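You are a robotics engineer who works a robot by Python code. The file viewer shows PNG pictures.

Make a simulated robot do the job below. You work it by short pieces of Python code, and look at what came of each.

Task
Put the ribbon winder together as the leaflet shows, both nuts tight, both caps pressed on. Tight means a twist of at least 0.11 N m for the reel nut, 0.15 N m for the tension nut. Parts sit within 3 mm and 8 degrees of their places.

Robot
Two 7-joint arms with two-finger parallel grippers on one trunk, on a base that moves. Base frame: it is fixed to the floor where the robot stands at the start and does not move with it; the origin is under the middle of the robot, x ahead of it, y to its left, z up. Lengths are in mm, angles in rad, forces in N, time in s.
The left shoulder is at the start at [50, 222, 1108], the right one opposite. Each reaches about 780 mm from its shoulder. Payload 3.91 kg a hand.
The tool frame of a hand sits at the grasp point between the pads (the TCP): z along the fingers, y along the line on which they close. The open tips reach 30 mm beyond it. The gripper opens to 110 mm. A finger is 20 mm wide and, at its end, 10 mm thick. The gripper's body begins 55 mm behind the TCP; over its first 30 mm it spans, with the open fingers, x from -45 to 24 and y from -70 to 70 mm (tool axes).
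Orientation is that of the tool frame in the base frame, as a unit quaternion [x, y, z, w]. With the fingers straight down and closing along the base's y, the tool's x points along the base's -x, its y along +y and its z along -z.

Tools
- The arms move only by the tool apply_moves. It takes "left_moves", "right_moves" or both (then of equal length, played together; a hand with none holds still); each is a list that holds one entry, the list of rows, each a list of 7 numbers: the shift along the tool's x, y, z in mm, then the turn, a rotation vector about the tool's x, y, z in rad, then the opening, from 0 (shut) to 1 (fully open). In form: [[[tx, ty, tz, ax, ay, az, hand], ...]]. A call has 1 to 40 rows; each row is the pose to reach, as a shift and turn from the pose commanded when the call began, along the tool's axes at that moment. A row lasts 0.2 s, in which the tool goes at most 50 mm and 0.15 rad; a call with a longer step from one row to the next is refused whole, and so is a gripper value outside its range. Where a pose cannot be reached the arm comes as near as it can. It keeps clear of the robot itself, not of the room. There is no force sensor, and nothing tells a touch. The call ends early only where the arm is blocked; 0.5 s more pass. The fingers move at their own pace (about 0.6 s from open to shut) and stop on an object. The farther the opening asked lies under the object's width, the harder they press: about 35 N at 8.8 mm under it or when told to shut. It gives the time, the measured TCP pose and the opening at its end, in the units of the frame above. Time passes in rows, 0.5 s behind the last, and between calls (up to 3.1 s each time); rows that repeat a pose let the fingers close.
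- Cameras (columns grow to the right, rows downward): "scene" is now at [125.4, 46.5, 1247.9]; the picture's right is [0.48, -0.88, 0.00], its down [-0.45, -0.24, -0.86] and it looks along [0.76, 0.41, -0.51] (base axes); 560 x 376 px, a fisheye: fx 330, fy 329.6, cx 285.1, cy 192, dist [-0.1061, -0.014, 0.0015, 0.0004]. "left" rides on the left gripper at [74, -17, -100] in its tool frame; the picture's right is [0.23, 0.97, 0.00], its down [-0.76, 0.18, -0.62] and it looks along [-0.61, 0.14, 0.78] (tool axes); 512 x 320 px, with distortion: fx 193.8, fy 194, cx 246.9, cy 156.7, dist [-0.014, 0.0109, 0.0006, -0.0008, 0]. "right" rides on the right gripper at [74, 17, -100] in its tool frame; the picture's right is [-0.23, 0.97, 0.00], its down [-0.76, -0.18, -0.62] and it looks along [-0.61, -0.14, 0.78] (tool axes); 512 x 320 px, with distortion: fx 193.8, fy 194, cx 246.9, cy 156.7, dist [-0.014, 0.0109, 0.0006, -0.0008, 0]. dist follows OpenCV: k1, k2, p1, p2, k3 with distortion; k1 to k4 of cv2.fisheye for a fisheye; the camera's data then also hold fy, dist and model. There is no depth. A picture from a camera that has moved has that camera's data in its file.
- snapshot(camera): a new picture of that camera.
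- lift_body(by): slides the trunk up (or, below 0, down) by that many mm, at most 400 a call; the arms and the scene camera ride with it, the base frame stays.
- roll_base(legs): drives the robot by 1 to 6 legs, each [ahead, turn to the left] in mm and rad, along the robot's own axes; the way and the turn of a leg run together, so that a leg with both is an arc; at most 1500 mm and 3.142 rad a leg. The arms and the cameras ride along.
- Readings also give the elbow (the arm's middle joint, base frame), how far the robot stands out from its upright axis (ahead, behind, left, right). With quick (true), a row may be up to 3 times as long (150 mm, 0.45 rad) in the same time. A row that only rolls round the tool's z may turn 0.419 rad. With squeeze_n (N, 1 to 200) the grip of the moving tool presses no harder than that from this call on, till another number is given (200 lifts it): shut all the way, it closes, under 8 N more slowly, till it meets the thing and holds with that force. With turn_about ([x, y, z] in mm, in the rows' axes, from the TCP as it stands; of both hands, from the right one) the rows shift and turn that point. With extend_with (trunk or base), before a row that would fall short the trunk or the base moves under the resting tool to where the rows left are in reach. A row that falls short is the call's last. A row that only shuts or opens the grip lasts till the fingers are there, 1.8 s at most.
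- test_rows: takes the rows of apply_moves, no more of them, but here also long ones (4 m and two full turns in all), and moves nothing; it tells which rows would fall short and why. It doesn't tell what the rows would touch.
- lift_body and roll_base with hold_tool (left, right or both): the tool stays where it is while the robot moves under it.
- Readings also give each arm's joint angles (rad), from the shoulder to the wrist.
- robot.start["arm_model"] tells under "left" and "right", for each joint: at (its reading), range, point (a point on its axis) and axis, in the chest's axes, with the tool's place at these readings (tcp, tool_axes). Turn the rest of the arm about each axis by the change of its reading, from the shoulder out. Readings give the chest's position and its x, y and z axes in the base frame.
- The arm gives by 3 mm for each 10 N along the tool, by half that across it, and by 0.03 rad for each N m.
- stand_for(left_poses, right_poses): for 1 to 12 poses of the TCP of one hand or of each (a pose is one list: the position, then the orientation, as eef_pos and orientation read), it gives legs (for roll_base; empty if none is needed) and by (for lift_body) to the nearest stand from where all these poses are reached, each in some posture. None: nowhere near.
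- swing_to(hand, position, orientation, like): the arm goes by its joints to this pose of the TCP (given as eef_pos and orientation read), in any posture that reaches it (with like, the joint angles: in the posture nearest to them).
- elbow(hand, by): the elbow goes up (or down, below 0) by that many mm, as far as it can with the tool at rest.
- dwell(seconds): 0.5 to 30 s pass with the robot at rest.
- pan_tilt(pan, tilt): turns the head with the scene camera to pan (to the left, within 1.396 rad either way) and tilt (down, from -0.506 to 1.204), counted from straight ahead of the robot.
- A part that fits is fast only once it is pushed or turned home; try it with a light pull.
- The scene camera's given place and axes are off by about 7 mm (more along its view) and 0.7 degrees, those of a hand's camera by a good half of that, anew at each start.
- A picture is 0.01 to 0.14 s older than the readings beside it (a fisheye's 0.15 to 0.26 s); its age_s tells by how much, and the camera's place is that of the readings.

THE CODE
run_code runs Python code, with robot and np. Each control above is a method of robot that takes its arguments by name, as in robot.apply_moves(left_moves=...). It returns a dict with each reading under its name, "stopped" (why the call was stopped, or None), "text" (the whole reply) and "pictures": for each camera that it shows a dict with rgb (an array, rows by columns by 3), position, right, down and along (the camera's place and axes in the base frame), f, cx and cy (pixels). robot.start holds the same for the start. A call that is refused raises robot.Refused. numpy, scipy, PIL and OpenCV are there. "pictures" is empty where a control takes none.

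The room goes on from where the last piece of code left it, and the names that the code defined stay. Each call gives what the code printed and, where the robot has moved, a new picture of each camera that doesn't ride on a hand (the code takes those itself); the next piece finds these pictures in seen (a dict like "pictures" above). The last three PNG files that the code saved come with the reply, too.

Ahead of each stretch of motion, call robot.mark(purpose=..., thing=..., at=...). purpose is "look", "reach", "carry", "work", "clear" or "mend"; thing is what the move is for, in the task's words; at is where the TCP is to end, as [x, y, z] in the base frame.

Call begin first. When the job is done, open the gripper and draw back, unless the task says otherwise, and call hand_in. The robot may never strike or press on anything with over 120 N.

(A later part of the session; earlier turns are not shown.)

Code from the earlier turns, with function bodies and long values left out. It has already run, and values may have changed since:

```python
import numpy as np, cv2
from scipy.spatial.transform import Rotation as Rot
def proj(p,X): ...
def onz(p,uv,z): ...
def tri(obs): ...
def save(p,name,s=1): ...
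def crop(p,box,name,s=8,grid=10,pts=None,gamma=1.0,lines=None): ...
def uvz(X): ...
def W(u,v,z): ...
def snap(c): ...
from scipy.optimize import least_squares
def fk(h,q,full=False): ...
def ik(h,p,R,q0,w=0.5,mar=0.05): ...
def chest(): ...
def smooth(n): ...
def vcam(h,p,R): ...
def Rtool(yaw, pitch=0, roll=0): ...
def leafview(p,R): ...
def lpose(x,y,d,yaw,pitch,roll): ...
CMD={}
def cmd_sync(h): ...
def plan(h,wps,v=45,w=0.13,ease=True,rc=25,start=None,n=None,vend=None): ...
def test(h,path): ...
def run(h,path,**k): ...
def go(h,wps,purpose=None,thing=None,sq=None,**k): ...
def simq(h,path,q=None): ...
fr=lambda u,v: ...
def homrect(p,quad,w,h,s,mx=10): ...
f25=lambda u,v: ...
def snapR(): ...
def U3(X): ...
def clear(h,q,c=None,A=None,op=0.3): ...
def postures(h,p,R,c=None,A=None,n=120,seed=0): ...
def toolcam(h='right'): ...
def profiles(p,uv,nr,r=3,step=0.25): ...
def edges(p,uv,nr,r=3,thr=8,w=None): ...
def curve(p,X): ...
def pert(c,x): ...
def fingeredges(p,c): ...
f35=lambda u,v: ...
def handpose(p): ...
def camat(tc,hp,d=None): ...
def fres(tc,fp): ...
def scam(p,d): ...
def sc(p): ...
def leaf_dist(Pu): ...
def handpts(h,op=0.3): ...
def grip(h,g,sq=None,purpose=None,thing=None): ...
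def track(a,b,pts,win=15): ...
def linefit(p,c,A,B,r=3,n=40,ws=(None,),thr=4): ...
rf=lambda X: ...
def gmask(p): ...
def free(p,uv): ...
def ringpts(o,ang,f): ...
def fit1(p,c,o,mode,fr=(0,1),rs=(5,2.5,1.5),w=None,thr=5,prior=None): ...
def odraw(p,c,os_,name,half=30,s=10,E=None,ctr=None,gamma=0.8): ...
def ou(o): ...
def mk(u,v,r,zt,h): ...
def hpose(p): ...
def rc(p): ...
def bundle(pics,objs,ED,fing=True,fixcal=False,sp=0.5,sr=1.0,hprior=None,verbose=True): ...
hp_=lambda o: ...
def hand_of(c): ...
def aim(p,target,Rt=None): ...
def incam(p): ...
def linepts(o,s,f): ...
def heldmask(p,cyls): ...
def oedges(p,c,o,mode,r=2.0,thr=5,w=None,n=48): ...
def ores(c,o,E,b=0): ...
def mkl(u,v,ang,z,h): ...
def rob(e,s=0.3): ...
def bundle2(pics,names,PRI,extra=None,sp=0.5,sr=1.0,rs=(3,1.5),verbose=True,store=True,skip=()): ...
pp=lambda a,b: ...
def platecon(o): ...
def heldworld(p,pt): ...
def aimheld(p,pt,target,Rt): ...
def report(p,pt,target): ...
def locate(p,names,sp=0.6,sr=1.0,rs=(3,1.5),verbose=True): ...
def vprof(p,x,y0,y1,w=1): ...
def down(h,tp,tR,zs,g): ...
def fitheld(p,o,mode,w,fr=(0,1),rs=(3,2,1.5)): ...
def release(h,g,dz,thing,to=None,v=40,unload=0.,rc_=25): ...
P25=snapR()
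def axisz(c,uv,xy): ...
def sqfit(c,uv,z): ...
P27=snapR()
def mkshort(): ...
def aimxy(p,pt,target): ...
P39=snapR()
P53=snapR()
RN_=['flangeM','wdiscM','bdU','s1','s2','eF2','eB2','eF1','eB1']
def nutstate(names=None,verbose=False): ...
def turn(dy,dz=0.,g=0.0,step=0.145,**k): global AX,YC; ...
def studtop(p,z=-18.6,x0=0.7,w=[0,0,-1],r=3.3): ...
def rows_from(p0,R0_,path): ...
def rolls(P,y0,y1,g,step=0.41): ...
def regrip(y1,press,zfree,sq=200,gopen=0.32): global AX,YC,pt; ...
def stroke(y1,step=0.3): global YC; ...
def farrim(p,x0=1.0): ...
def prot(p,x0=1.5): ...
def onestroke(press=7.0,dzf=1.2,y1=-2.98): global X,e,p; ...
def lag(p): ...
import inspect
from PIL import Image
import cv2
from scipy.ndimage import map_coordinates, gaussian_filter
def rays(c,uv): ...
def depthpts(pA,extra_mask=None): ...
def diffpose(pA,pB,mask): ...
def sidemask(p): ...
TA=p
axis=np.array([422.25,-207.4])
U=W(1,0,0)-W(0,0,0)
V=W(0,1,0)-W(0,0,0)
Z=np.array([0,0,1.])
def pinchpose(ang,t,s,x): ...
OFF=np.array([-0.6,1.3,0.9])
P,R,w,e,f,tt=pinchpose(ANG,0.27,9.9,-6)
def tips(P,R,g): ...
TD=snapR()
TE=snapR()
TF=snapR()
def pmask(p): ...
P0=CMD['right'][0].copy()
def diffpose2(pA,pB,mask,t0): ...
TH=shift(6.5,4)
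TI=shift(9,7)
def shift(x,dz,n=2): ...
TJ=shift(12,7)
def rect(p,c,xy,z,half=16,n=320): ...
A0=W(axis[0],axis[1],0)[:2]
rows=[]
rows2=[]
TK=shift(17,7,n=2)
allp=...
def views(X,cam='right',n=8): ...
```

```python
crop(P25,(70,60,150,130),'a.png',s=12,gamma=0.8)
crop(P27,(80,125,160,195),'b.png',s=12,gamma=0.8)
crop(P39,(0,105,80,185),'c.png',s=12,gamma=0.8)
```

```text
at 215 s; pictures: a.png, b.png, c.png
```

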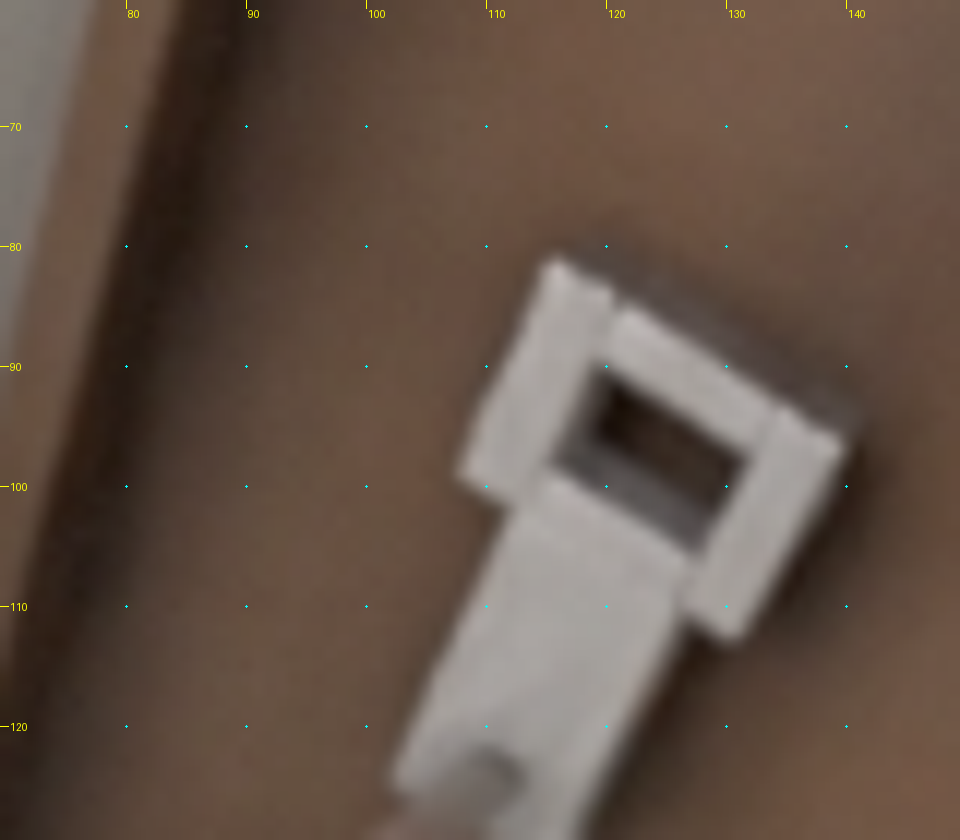

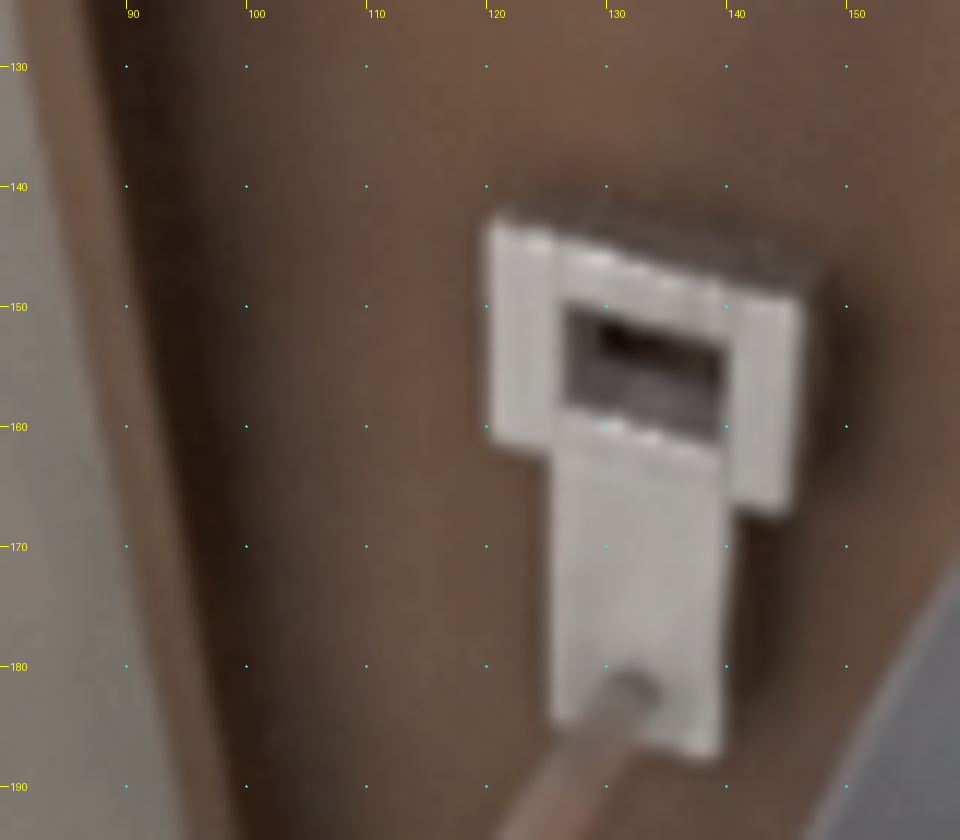

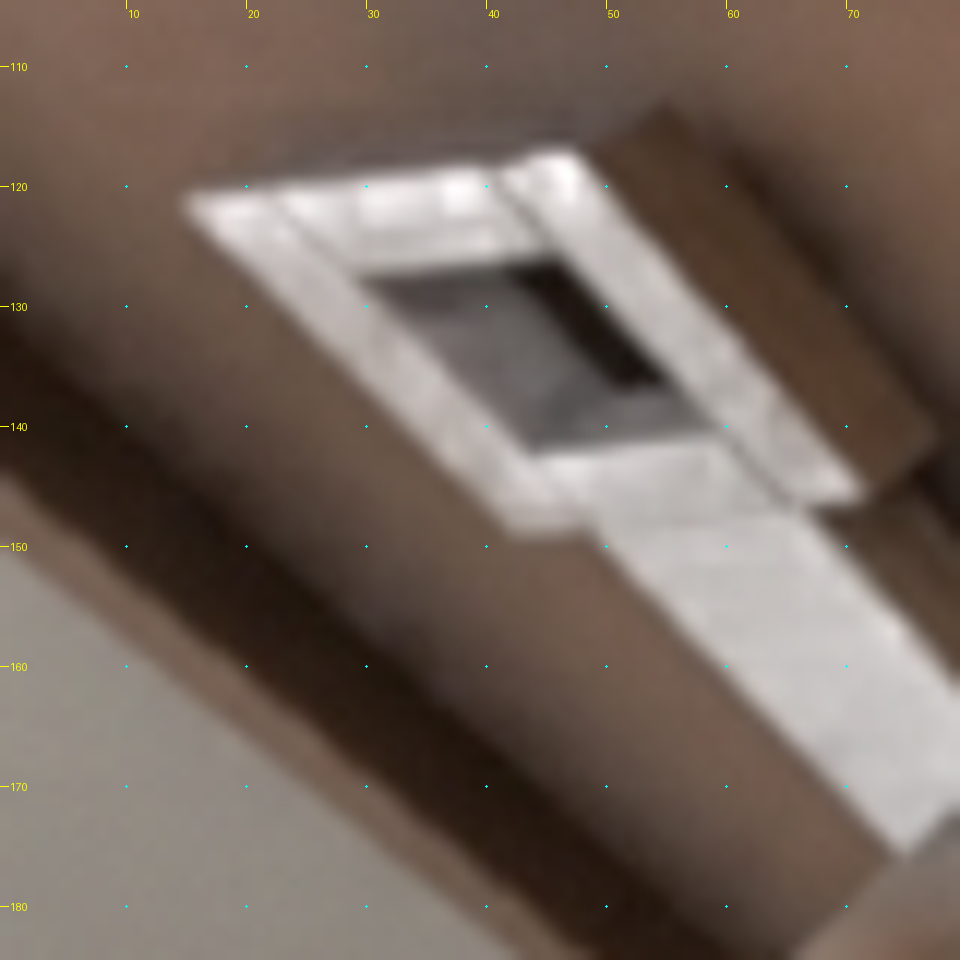

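```python
cs={'P25':rc(P25),'P27':rc(P27),'P39':rc(P39)}
obs={'P27':dict(A=(120,142.3),B=(146.8,149.3),C=(145.3,167.8),D=(120.2,161.3),E=(125.3,184.8),F=(139.4,187.8),a=(126.4,149.3),b=(140.3,153),c=(139.6,161.8),d=(126.4,158.2)),
'P25':dict(A=(115.3,80.7),B=(140.2,96.5),C=(130.5,113.5),D=(107.3,99),E=(101.8,124.7),a=(119.2,89.5),b=(132.3,97.6),c=(127.5,106),d=(115,98)),
'P39':dict(A=(14,121),B=(47.5,116.6),C=(72,146),D=(42,149.2),E=(75,176),a=(29,127.5),b=(45.8,126),c=(58.5,140.6),d=(43.8,142.5))}
for k in 'ABCDEabcd':
    r_=tri([(cs[n],obs[n][k]) for n in obs]); print(k,uvz(r_[0]) if isinstance(r_,tuple) else uvz(r_), r_[1] if isinstance(r_,tuple) else '')
print('F',uvz(onz(cs['P27'],obs['P27']['F'],815.5)),'base',uvz(onz(cs['P27'],(131.8,182.5),815.5)))
crop(P25,(70,100,150,170),'a.png',s=12,gamma=0.8)
crop(P27,(80,165,160,235),'b.png',s=12,gamma=0.8)
save(P53,'c.png',3)
```

```text
A [ 84.62 251.64 813.75] [array([-0.4,  0.6]), array([ 0.1, -0.3]), array([ 0.5, -0.6])]
B [110.52 256.11 813.5 ] [array([-0.4,  0.6]), array([ 0.1, -0.3]), array([ 0.4, -0.6])]
C [114.95 230.13 814.75] [array([-0.5,  0.2]), array([ 0.5, -0.1]), array([0.2, 0.1])]
D [ 89.12 226.31 814.81] [array([-0.2,  0.2]), array([ 0.2, -0.1]), array([ 0.2, -0.1])]
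E [101.16 195.49 818.23] [array([ 0. , -0.6]), array([ 1.6, -1.1]), array([-0.6,  2.9])]
a [ 92.08 246.51 814.44] [array([-0.3,  0.4]), array([ 0.2, -0.2]), array([ 0.3, -0.1])]
b [105.78 248.84 814.64] [array([-0.4,  0.5]), array([ 0. , -0.1]), array([ 0.4, -0.7])]
c [107.64 235.78 814.77] [array([-0.5,  0.5]), array([ 0.2, -0.1]), array([ 0.4, -0.6])]
d [ 93.84 232.88 813.74] [array([-0.4,  0.4]), array([0.1, 0.1]), array([ 0.3, -0.6])]
F [116.63 193.71 815.5 ] base [106.76 198.85 815.5 ]
at 215 s; pictures: a.png, b.png, c.png
```

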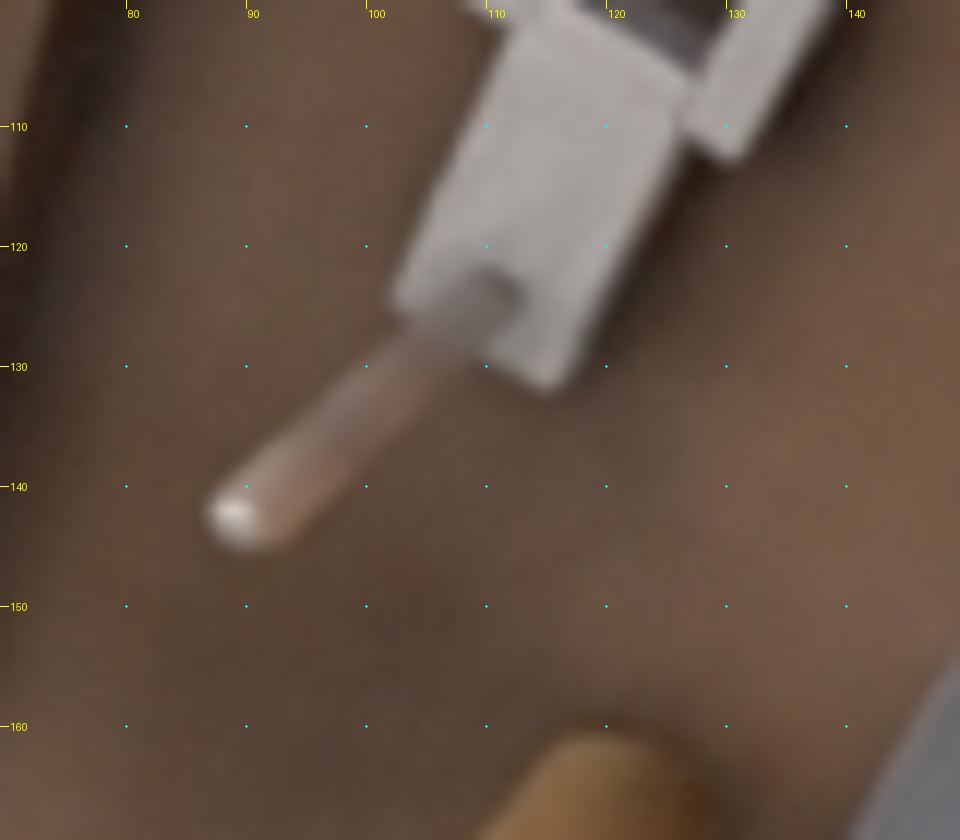

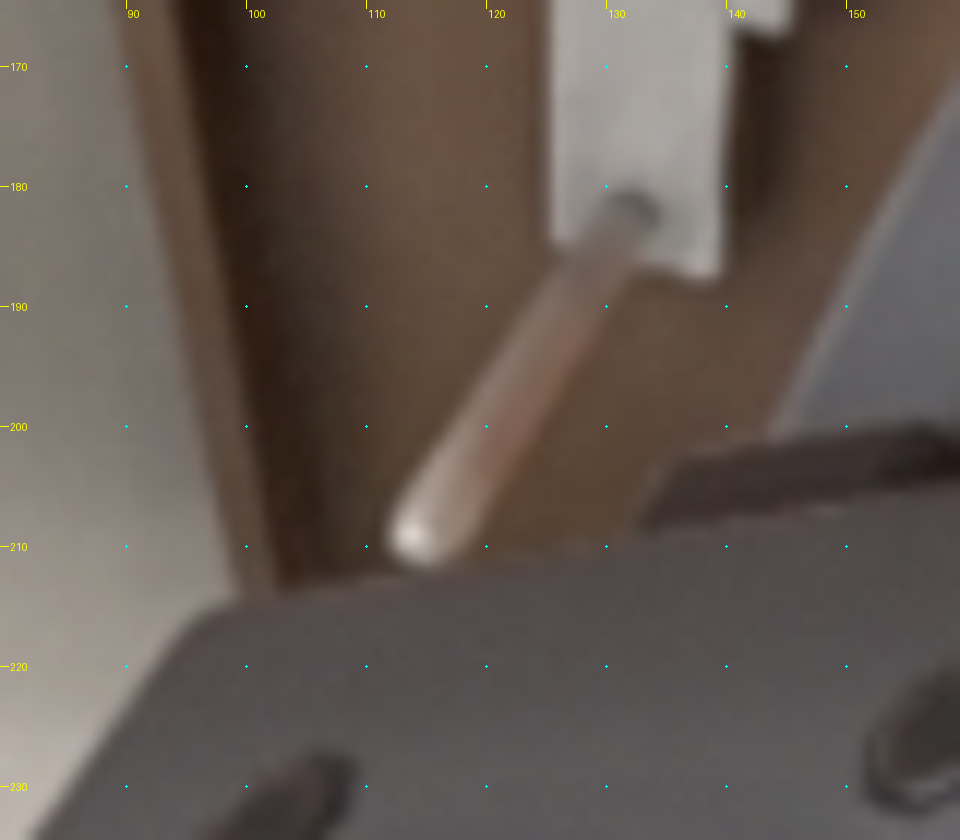

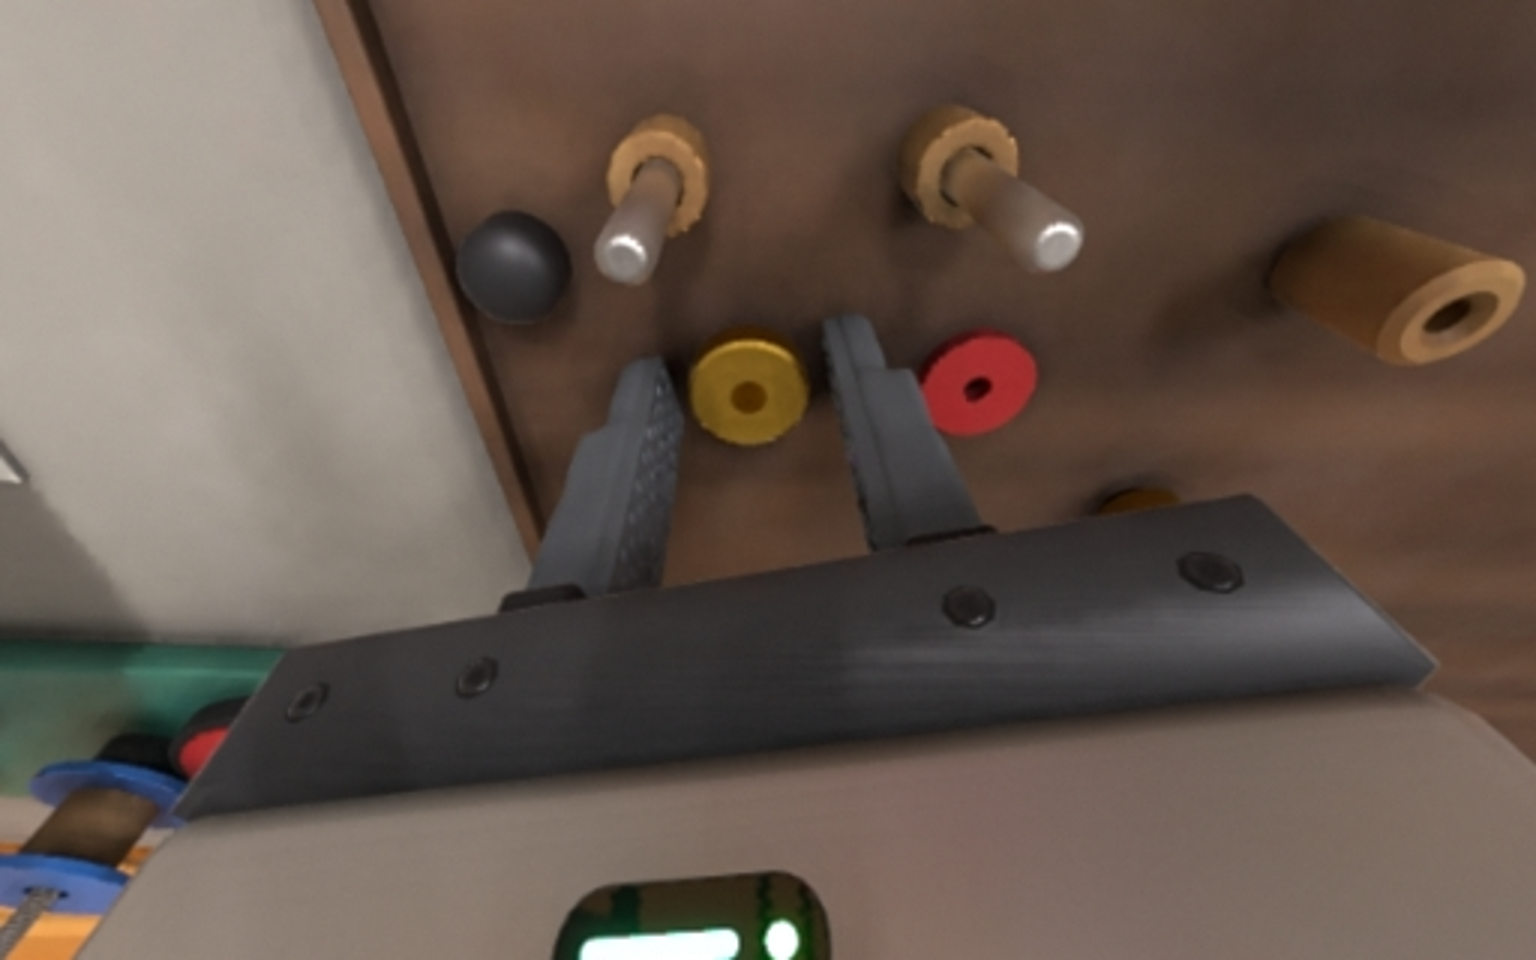

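```python
print('pin top',axisz(cs['P27'],(114.5,209),W(107,198.8,0)[:2]),axisz(cs['P25'],(89.5,142.5),W(107,198.8,0)[:2]))
crop(TA,(330,45,390,105),'a.png',s=16,gamma=0.8)
crop(TE,(205,0,265,50),'b.png',s=16,gamma=0.8)
crop(TD,(190,0,250,40),'c.png',s=16,gamma=0.8)
```

```text
pin top [500.73 529.04 853.93] [500.62 528.96 854.67]
at 215 s; pictures: a.png, b.png, c.png
```

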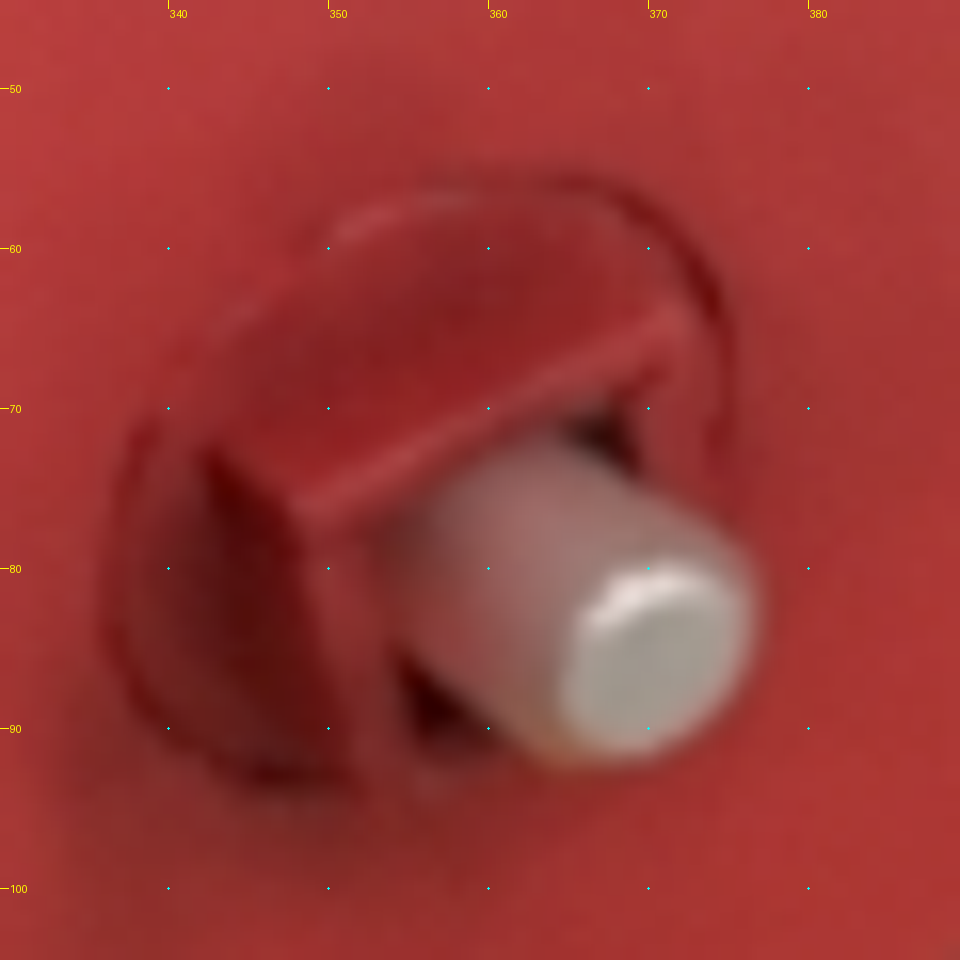

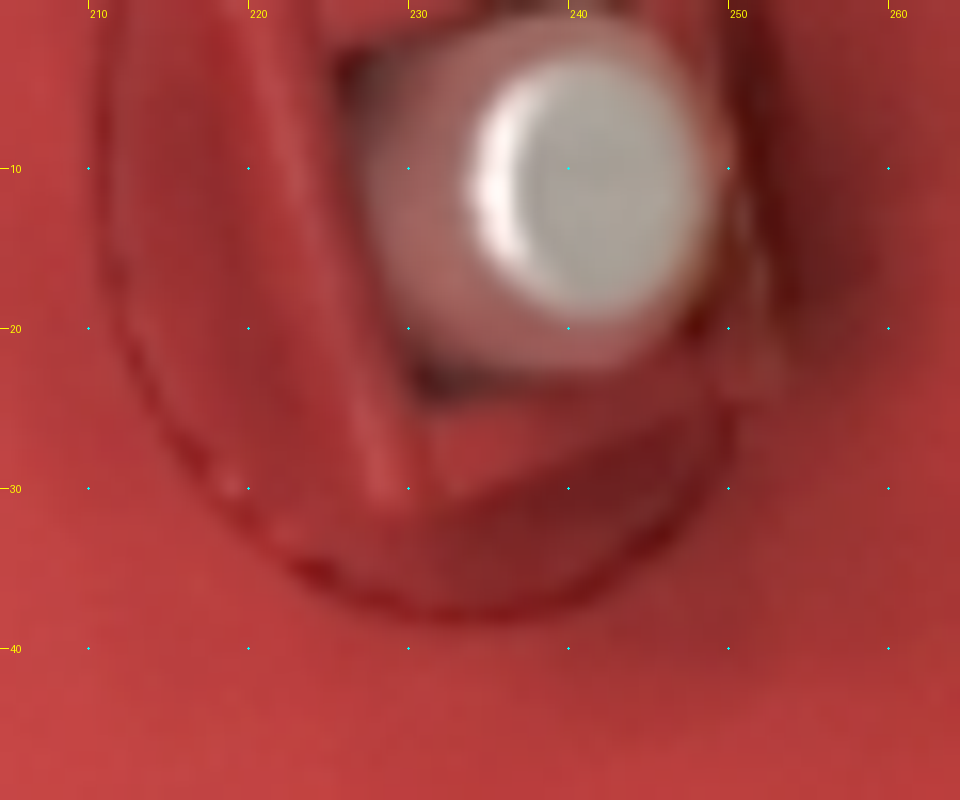

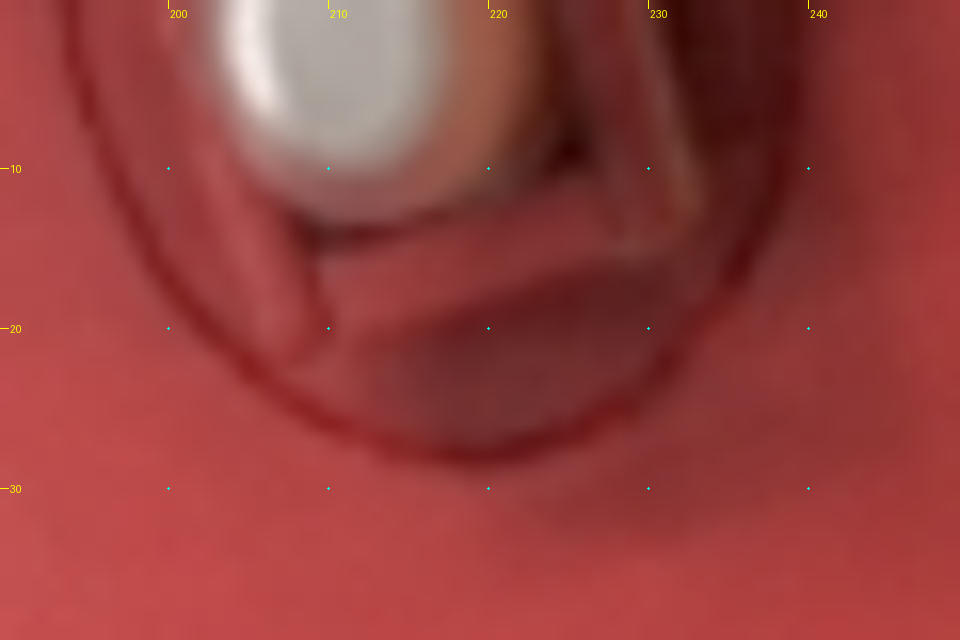

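```python
cA=locate(TA,RN_,verbose=False); cE=locate(TE,RN_,verbose=False); cD=locate(TD,RN_,verbose=False)
# corner front-right (-u,-v): TA (347.5,76), TE (227.6,32), TD(207,22.5); back-right (+u,-v): TA (351.7,93.7), TE(253.3,23.8), TD(233.8,13.8)
for ob in [[(cA,(347.5,76)),(cE,(227.6,32)),(cD,(207,22.5))],[(cA,(351.7,93.7)),(cE,(253.3,23.8)),(cD,(233.8,13.8))],[(cA,(370.4,85.8)),(cE,(241.4,11.2)),(cD,(211.0,1.2))]]:
    r_=tri(ob); print(uvz(r_[0]),r_[1])
def ang(c,a,b,z):
    A,B=uvz(onz(c,a,z)),uvz(onz(c,b,z)); d=B-A; return A,B,round(np.arctan2(d[1],d[0]),3),round(np.hypot(d[0],d[1]),2)
print(ang(cA,(348.5,76.5),(371.5,64.5),881.5))
print(ang(cA,(347.8,77),(351.5,93),881.5))
print(ang(cE,(228.5,30),(220.3,0),881.5))
print(ang(cE,(233,30.7),(248,25.3),881.5))
print(ang(cD,(212,21.3),(228,15.8),881.5))
print(ang(cD,(233.3,12),(230,0),881.5))
```

```text
[ 410.36 -141.35  881.59] [array([-0.3, -0.2]), array([0.8, 1. ]), array([-0.7, -1.3])]
[ 423.72 -140.01  879.78] [array([-0.5,  0.8]), array([-0.4,  0.5]), array([-0.4, -1.3])]
[ 415.89 -134.21  891.83] [array([-0.1, -0.1]), array([0.4, 0.9]), array([-0.4, -1.1])]
(array([ 411.09, -140.72,  881.5 ]), array([ 409.82, -128.49,  881.5 ]), np.float64(1.674), np.float64(12.29))
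(array([ 411.21, -141.11,  881.5 ]), array([ 421.85, -140.3 ,  881.5 ]), np.float64(0.077), np.float64(10.67))
(array([ 410.7 , -140.17,  881.5 ]), array([ 409.46, -128.53,  881.5 ]), np.float64(1.677), np.float64(11.7))
(array([ 412.83, -140.83,  881.5 ]), array([ 420.67, -139.91,  881.5 ]), np.float64(0.116), np.float64(7.89))
(array([ 413.03, -141.79,  881.5 ]), array([ 421.07, -140.82,  881.5 ]), np.float64(0.12), np.float64(8.1))
(array([ 423.83, -139.77,  881.5 ]), array([ 423.18, -135.25,  881.5 ]), np.float64(1.712), np.float64(4.56))
at 215 s; pictures: none, as the robot has not moved
```

```python
def check(path,h='right',q0=None):
    q=simq(h,path,q0); Q=np.array([x[0] for x in q]); cl=np.array([clear(h,x[0]) for x in q])
    print(len(path),'rows;',test(h,path),'| clear',cl.min(0),'| j7',Q[:,6].min().round(2),Q[:,6].max().round(2),'| end',Q[-1].round(2),'| ik err',round(max(x[1] for x in q),2))
    return Q
YK=1.743; RK=Rtool(YK); GK=W(99.8,241.0,838.9)
Pu=P0+tt*12.8-Z*1.0
rel=[(Pu,R,0.0),(Pu,R,0.5)]
wps=[(Pu-f*22,R,0.5),(W(385,-170,950),Rtool(-1.2),0.45),(W(250,40,950),Rtool(0.2),0.37),(W(108,228,915),Rtool(YK-0.08),0.37),(GK+OFF+[0,0,35],RK,0.37),(GK+OFF,RK,0.37)]
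path=rel+plan('right',wps,start=rel[-1],w=0.145,rc=20)
Q=check(path)
for x in path: print(uvz(x[0]),round(x[2],2))
```

```text
Traceback (most recent call last):
  File "code120", line 10, in <module>
    Q=check(path)
  File "code120", line 3, in check
    print(len(path),'rows;',test(h,path),'| clear',cl.min(0),'| j7',Q[:,6].min().round(2),Q[:,6].max().round(2),'| end',Q[-1].round(2),'| ik err',round(max(x[1] for x in q),2))
                            ~~~~^^^^^^^^
Refused: the rows must be a list of 1 to 40 entries
at 215 s; pictures: none, as the robot has not moved
```

```python
print(len(path))
def plan2(h,wps,start=None,v=48,w=0.145,rc=20,acc=(12,14),vend=6):
    """rounded polyline; rows as long as allowed, with ramps in speed at both ends"""
    p0,R0_,g0=start or CMD[h]
    Ps=[np.array(p0,float)]+[np.array(x[0],float) for x in wps]; Rs=[R0_]+[x[1] for x in wps]; Gs=[g0]+[x[2] for x in wps]
    D=[];
    for i in range(len(Ps)-1):
        rv=(Rs[i+1]*Rs[i].inv()).as_rotvec(); L=np.linalg.norm(Ps[i+1]-Ps[i]); n=max(2,int(max(L/0.5,np.linalg.norm(rv)/0.002)))
        for k in range(n): D.append((Ps[i]+(Ps[i+1]-Ps[i])*k/n,i,k/n,rv))
    Pd=np.array([d[0] for d in D]+[Ps[-1]])
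    # round the corners
    s=np.r_[0,np.cumsum(np.linalg.norm(np.diff(Pd,axis=0),axis=1))]; Ps2=Pd.copy(); S=np.r_[0,np.cumsum([np.linalg.norm(Ps[i+1]-Ps[i]) for i in range(len(Ps)-1)])]
    for i in range(1,len(Ps)-1):
        r=min(rc,(S[i]-S[i-1])*0.5,(S[i+1]-S[i])*0.5)
        if r<0.5: continue
        a=Ps[i]+(Ps[i-1]-Ps[i])*r/(S[i]-S[i-1]); b=Ps[i]+(Ps[i+1]-Ps[i])*r/(S[i+1]-S[i]); m=np.abs(s-S[i])<r; t=((s[m]-S[i]+r)/(2*r))[:,None]
        Ps2[m]=(1-t)**2*a+2*t*(1-t)*Ps[i]+t**2*b
    Rd=[Rot.from_rotvec(d[3]*d[2])*Rs[d[1]] for d in D]+[Rs[-1]]; Gd=np.array([Gs[d[1]]+(Gs[d[1]+1]-Gs[d[1]])*d[2] for d in D]+[Gs[-1]])
    ds=np.linalg.norm(np.diff(Ps2,axis=0),axis=1); s=np.r_[0,np.cumsum(ds)]; sm=(s[1:]+s[:-1])/2
    dr=np.array([np.linalg.norm(D[i][3])*((D[i+1][2] if i+1<len(D) and D[i+1][1]==D[i][1] else 1)-D[i][2]) for i in range(len(D))])
    vv=np.minimum(v,np.minimum(np.sqrt(vend**2+2*acc[0]*sm),np.sqrt(vend**2+2*acc[1]*(s[-1]-sm))))
    T=np.r_[0,np.cumsum(np.maximum(ds/vv,dr/w))]; N=max(1,int(np.ceil(T[-1]-1e-6)))
    idx=[min(len(T)-1,int(np.searchsorted(T,T[-1]*k/N))) for k in range(1,N+1)]; idx[-1]=len(T)-1
    return [(Ps2[i].copy(),Rd[i],float(Gd[i])) for i in idx]
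wps=[(Pu-f*22,R,0.5),(W(392,-175,945),Rtool(-1.2),0.45),(W(255,30,945),Rtool(0.15),0.37),(W(108,228,905),Rtool(YK-0.2),0.37),(GK+OFF+[0,0,30],RK,0.37),(GK+OFF,RK,0.37)]
path=rel+plan2('right',wps,start=rel[-1],acc=(20,12))
Q=check(path)
for x,q in zip(path,Q): print(uvz(x[0]),round(x[2],2),q.round(2))
```

```text
78
28 rows; every row is in reach | clear [57. 29. 74. 68.] | j7 0.08 1.28 | end [ 0.48  0.96 -0.87  2.1   0.97 -1.61  0.08] | ik err 0.0
[ 409.   -213.92  894.24] 0.0 [ 0.43  1.84 -1.46  1.07  2.54 -0.65  1.26]
[ 409.   -213.92  894.24] 0.5 [ 0.43  1.84 -1.46  1.07  2.54 -0.65  1.26]
[ 404.65 -213.74  909.88] 0.5 [ 0.43  1.89 -1.45  1.13  2.53 -0.66  1.28]
[ 399.8  -202.55  924.34] 0.48 [ 0.39  1.9  -1.35  1.12  2.46 -0.79  1.26]
[ 395.59 -187.86  935.26] 0.47 [ 0.34  1.89 -1.23  1.09  2.37 -0.95  1.23]
[ 389.16 -172.38  942.87] 0.45 [ 0.3   1.88 -1.12  1.08  2.29 -1.07  1.19]
[ 375.76 -150.7   945.  ] 0.44 [ 0.31  1.93 -1.12  1.23  2.26 -1.03  1.14]
[ 360.95 -128.53  945.  ] 0.43 [ 0.32  1.97 -1.12  1.36  2.21 -0.98  1.1 ]
[ 346.33 -106.67  945.  ] 0.42 [ 0.33  2.01 -1.1   1.48  2.17 -0.95  1.06]
[331.52 -84.5  945.  ] 0.41 [ 0.33  2.03 -1.08  1.59  2.11 -0.93  1.02]
[316.9  -62.63 945.  ] 0.41 [ 0.33  2.05 -1.05  1.68  2.06 -0.91  0.98]
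[302.29 -40.76 945.  ] 0.4 [ 0.33  2.06 -1.02  1.77  2.   -0.9   0.94]
[287.47 -18.59 945.  ] 0.39 [ 0.32  2.06 -0.98  1.85  1.94 -0.9   0.91]
[272.86   3.27 945.  ] 0.38 [ 0.31  2.05 -0.93  1.93  1.88 -0.91  0.89]
[257.96  25.34 944.58] 0.37 [ 0.3   2.03 -0.87  1.99  1.82 -0.93  0.86]
[242.96  46.22 941.72] 0.37 [ 0.28  2.   -0.81  2.05  1.75 -0.95  0.83]
[227.75  66.7  937.59] 0.37 [ 0.25  1.95 -0.75  2.1   1.68 -0.99  0.81]
[212.34  87.47 933.39] 0.37 [ 0.23  1.88 -0.68  2.15  1.61 -1.05  0.78]
[197.13 107.95 929.25] 0.37 [ 0.21  1.79 -0.6   2.18  1.53 -1.13  0.74]
[181.71 128.72 925.06] 0.37 [ 0.21  1.65 -0.54  2.21  1.44 -1.26  0.69]
[166.5  149.2  920.92] 0.37 [ 0.27  1.5  -0.53  2.23  1.36 -1.4   0.62]
[151.3  169.68 916.78] 0.37 [ 0.34  1.36 -0.56  2.24  1.29 -1.53  0.54]
[135.88 190.45 912.59] 0.37 [ 0.42  1.24 -0.62  2.24  1.22 -1.62  0.46]
[120.67 210.93 908.45] 0.37 [ 0.48  1.13 -0.68  2.24  1.17 -1.69  0.37]
[108.02 228.57 898.66] 0.37 [ 0.52  1.04 -0.74  2.21  1.12 -1.72  0.27]
[101.17 239.72 875.  ] 0.37 [ 0.52  0.99 -0.81  2.17  1.05 -1.68  0.13]
[ 99.6  242.42 851.3 ] 0.37 [ 0.5   0.97 -0.85  2.12  0.99 -1.63  0.09]
[ 99.6  242.42 839.8 ] 0.37 [ 0.48  0.96 -0.87  2.1   0.97 -1.61  0.08]
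at 217 s; pictures: scene
```

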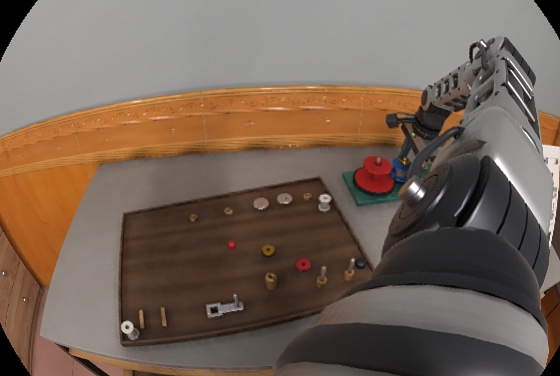

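```python
pa=rel+plan2('right',[(Pu-f*22,R,0.5),(W(398,-195,932),Rot.from_rotvec(tt*0.12)*Rtool(-1.36),0.47)],start=rel[-1],acc=(20,30),rc=10)
robot.mark(purpose='clear',thing='reel nut',at=[float(x) for x in pa[-1][0]])
run('right',pa); P58=snapR()
wps=[(W(380,-160,945),Rtool(-1.15),0.45),(W(255,30,945),Rtool(0.15),0.37),(W(108,228,905),Rtool(YK-0.2),0.37),(GK+OFF+[0,0,30],RK,0.37),(GK+OFF,RK,0.37)]
def go2(wps,purpose,thing,h='right',sq=None,pre=[],post=[],**k):
    path=pre+plan2(h,wps,start=pre[-1] if pre else None,**k)+post
    t=test(h,path)
    if 'every row' not in t: raise Exception(t)
    robot.mark(purpose=purpose,thing=thing,at=[float(x) for x in path[-1][0]])
    r=run(h,path,**({'squeeze_n':sq} if sq else {}))
    if r.get('stopped'): print('STOPPED',r['stopped'])
    return r
go2(wps,'reach','crank',acc=(25,12))
P59=snapR(); save(P58,'a.png',2); save(P59,'b.png',3)
```

```text
right 5 rows t 219.2 uvz [ 397.8  -197.02  931.2 ] err [ 0.39 -1.99 -0.8 ] rot [-5.49 -4.18 -2.27] w 51.6 j [ 0.35  1.9  -1.27  1.1   2.39 -0.89  1.28]
right 24 rows t 224.4 uvz [100.63 239.81 838.9 ] err [ 1.74 -2.2  -0.9 ] rot [-1.05 -1.7   2.06] w 41.5 j [ 0.43  0.94 -0.8   2.1   0.94 -1.64  0.05]
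at 224 s; pictures: scene, a.png, b.png
```

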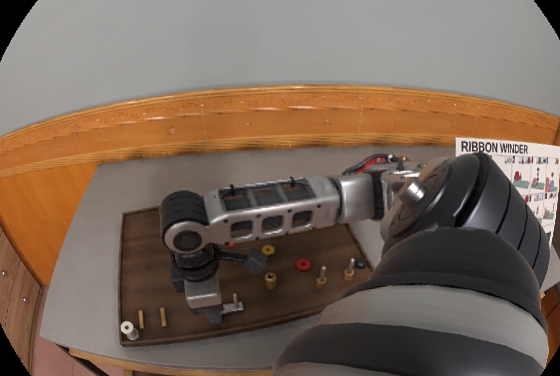

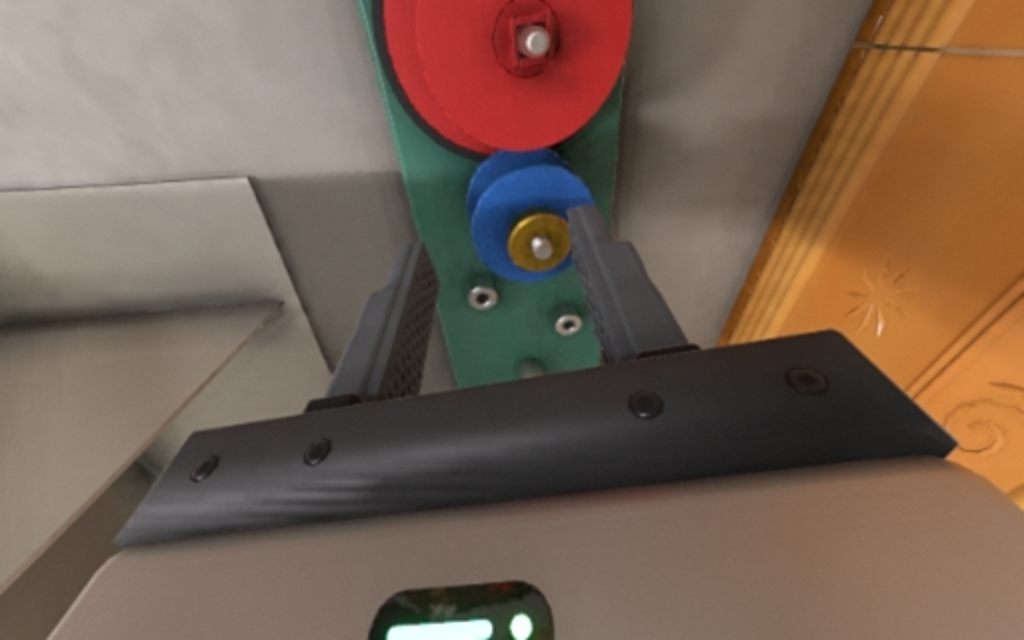

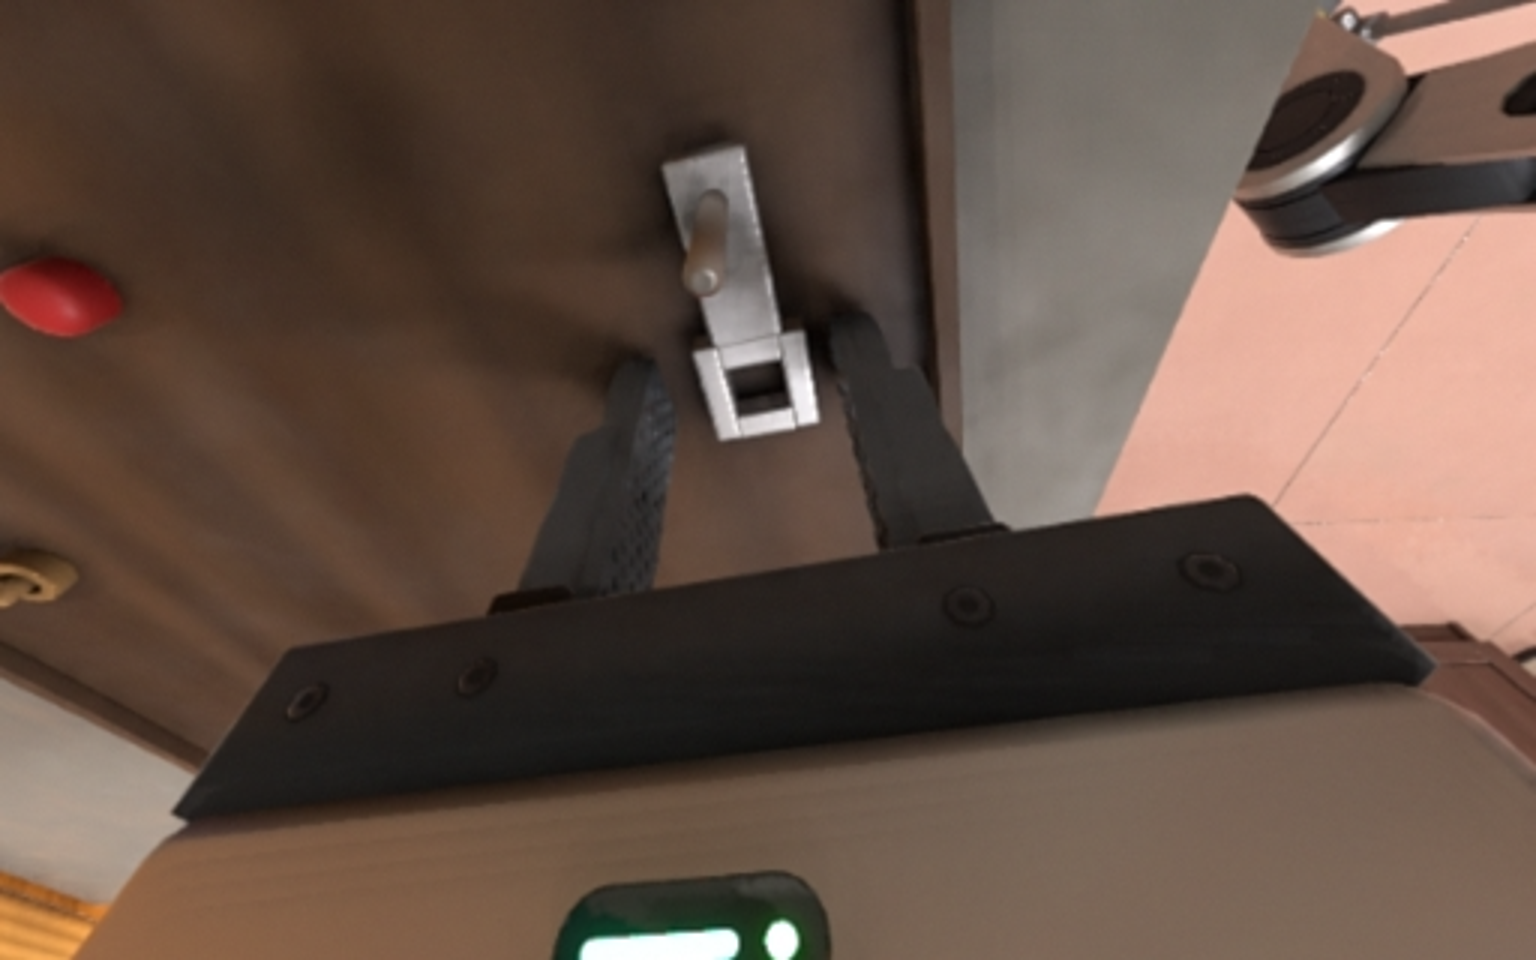

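```python
def segedges(p,c,A,B,pol,w,r=2.0,n=10,t0=0.15,t1=0.85,thr=6):
    im=gaussian_filter(p['rgb'].astype(float)@np.array(w,float),0.5)
    ts=np.linspace(t0,t1,n); X=A+(B-A)*ts[:,None]; q=proj(c,X); d=proj(c,X+(B-A)*0.01)-q; d/=np.linalg.norm(d,axis=1)[:,None]; nn=np.c_[d[:,1],-d[:,0]]
    s=np.arange(-r-0.5,r+0.51,0.1); out=[]
    for k in range(n):
        if not(2<q[k,0]<509 and 2<q[k,1]<317): continue
        pr=map_coordinates(im,[q[k,1]+s*nn[k,1],q[k,0]+s*nn[k,0]],order=3,mode='nearest'); g=(pr[10:]-pr[:-10])*pol; i=np.argmax(g)
        if g[i]>thr and 0<i<len(g)-1: out.append(q[k]+nn[k]*s[i+5])
    return np.array(out).reshape(-1,2)
def polyfit(p,c,model,x0,w,free,rs=(3,2,1.2),name=None,half=55,s=9):
    x=np.array(x0,float); free=list(free)
    def res(y,E):
        z=x.copy(); z[free]=y; o=[]
        for (A,B,pol,*_),e_ in zip(model(z),E):
            if len(e_)==0: continue
            a,b=proj(c,np.array([A,B])); d=(b-a)/np.linalg.norm(b-a); o.append((e_-a)@np.array([d[1],-d[0]]))
        return np.concatenate(o)
    for r in rs:
        E=[segedges(p,c,sg[0],sg[1],sg[2],w,r,**(sg[3] if len(sg)>3 else {})) for sg in model(x)]
        so=least_squares(res,x[free],args=(E,),loss='soft_l1',f_scale=0.3); x[free]=so.x
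    if name:
        q=proj(c,np.array([k for sg in model(x) for k in sg[:2]])); m=(q.min(0)+q.max(0))/2; x0_,y0_=int(max(0,m[0]-half)),int(max(0,m[1]-half))
        im=Image.fromarray(p['rgb']).crop((x0_,y0_,x0_+2*half,y0_+2*half)).resize((2*half*s,2*half*s),Image.BICUBIC); a=np.array(im)
        T_=lambda u:tuple(int(round(k)) for k in (np.array(u)-[x0_,y0_]+0.5)*s)
        for i in range(0,len(q),2): cv2.line(a,T_(q[i]),T_(q[i+1]),(0,255,0),1)
        for e_ in np.vstack(E): cv2.circle(a,T_(e_),2,(255,0,255),-1)
        Image.fromarray(a).save(name)
    return x,[len(e_) for e_ in E],round(float(np.sqrt(np.mean(so.fun**2))),2)
def crankm(x):
    cx,cy,a,z,ho,hi,ha,L=x; d=np.array([np.cos(a),np.sin(a),0]); n=np.array([-d[1],d[0],0]); Pp=lambda s,t:np.array([cx,cy,z])+d*s+n*t
    # counter-clockwise seen from above; pol -1: bright inside
    S=[(Pp(-ho,ho),Pp(-ho,-ho),-1),(Pp(-ho,-ho),Pp(ho,-ho),-1),(Pp(ho,ho),Pp(-ho,ho),-1),(Pp(ho,-ha),Pp(L,-ha),-1),(Pp(L,-ha),Pp(L,ha),-1),(Pp(L,ha),Pp(ho,ha),-1,dict(t0=0.05,t1=0.3,n=5)),
       (Pp(-hi,hi),Pp(-hi,-hi),1),(Pp(-hi,-hi),Pp(hi,-hi),1),(Pp(hi,-hi),Pp(hi,hi),1),(Pp(hi,hi),Pp(-hi,hi),1)]
    return [(s[0],s[1],-s[2])+tuple(s[3:]) for s in S]
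GRY=[.33,.33,.33]
xk,n_,e_=polyfit(P59,incam(P59),crankm,[0,0,np.pi,-24.4,13.05,6.85,7.5,47.5],GRY,[0,1,2,4,5,6,7],rs=(4,2,1.2),name='a.png'); print(xk,n_,e_, xk[2]-np.pi)
```

```text
[       1.86        2.12        3.13      -24.4        12.89        7.01        7.99 -3254068.6 ] [10, 10, 10, 0, 0, 0, 10, 10, 10, 10] 0.11 -0.01039835458875249
at 224 s; pictures: a.png
```

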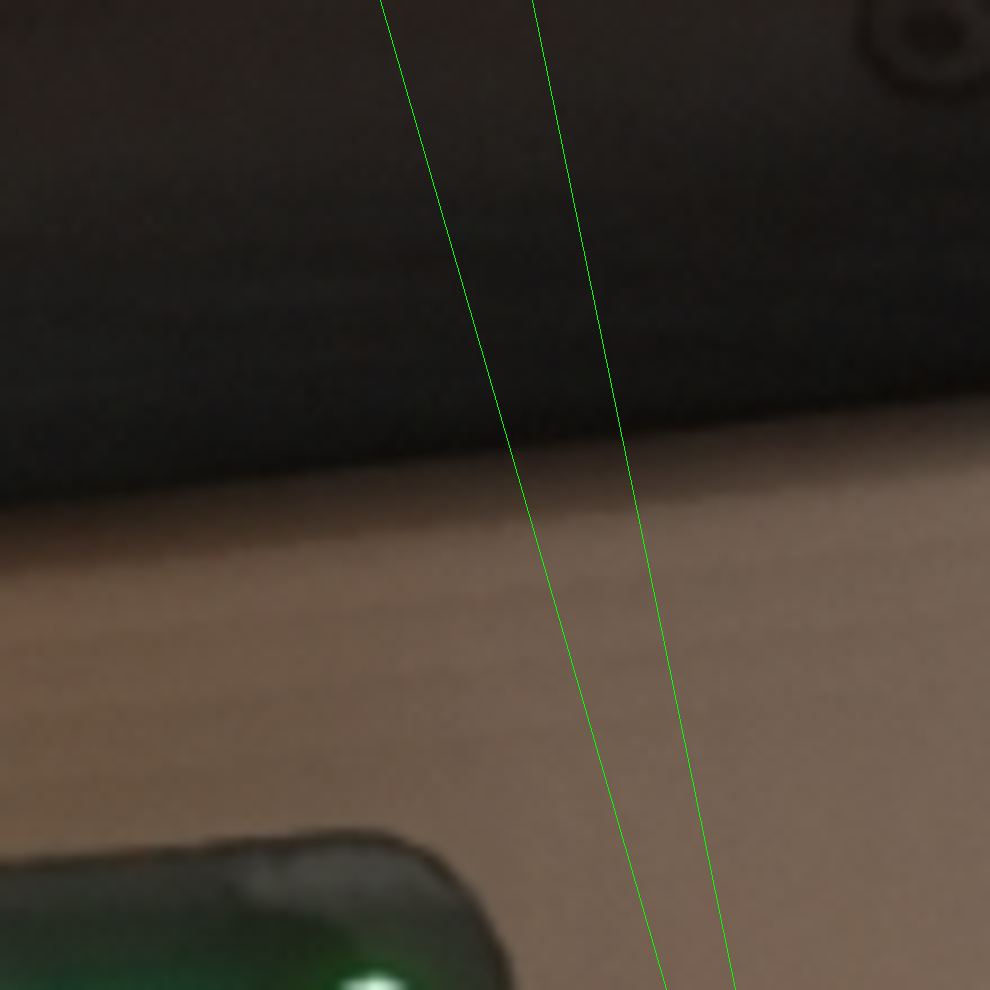

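```python
src=inspect.getsource(polyfit).replace("return np.concatenate(o)","return np.concatenate(o+[(y-np.array(x0,float)[free])*0.01])")
exec(src)
grip('right',0.0,200,'reach','crank')
P60=snapR()
xk,n_,e_=polyfit(P60,incam(P60),crankm,[1.9,0,np.pi,-24.4,12.9,7.0,7.9,52],GRY,[0,1,2,4,5,6,7],rs=(4,2,1.2),name='a.png'); print(xk,n_,e_, xk[2]-np.pi)
```

```text
right 1 rows t 224.9 uvz [100.54 239.84 838.7 ] err [ 1.64 -2.2  -1.1 ] rot [-1.05 -1.7   2.06] w 25.0 j [ 0.43  0.94 -0.8   2.1   0.94 -1.64  0.05]
[  1.54   0.     3.12 -24.4   12.53   6.99   8.03  52.09] [10, 10, 10, 10, 10, 5, 10, 10, 10, 10] 0.25 -0.01793889972399576
at 225 s; pictures: scene, a.png
```

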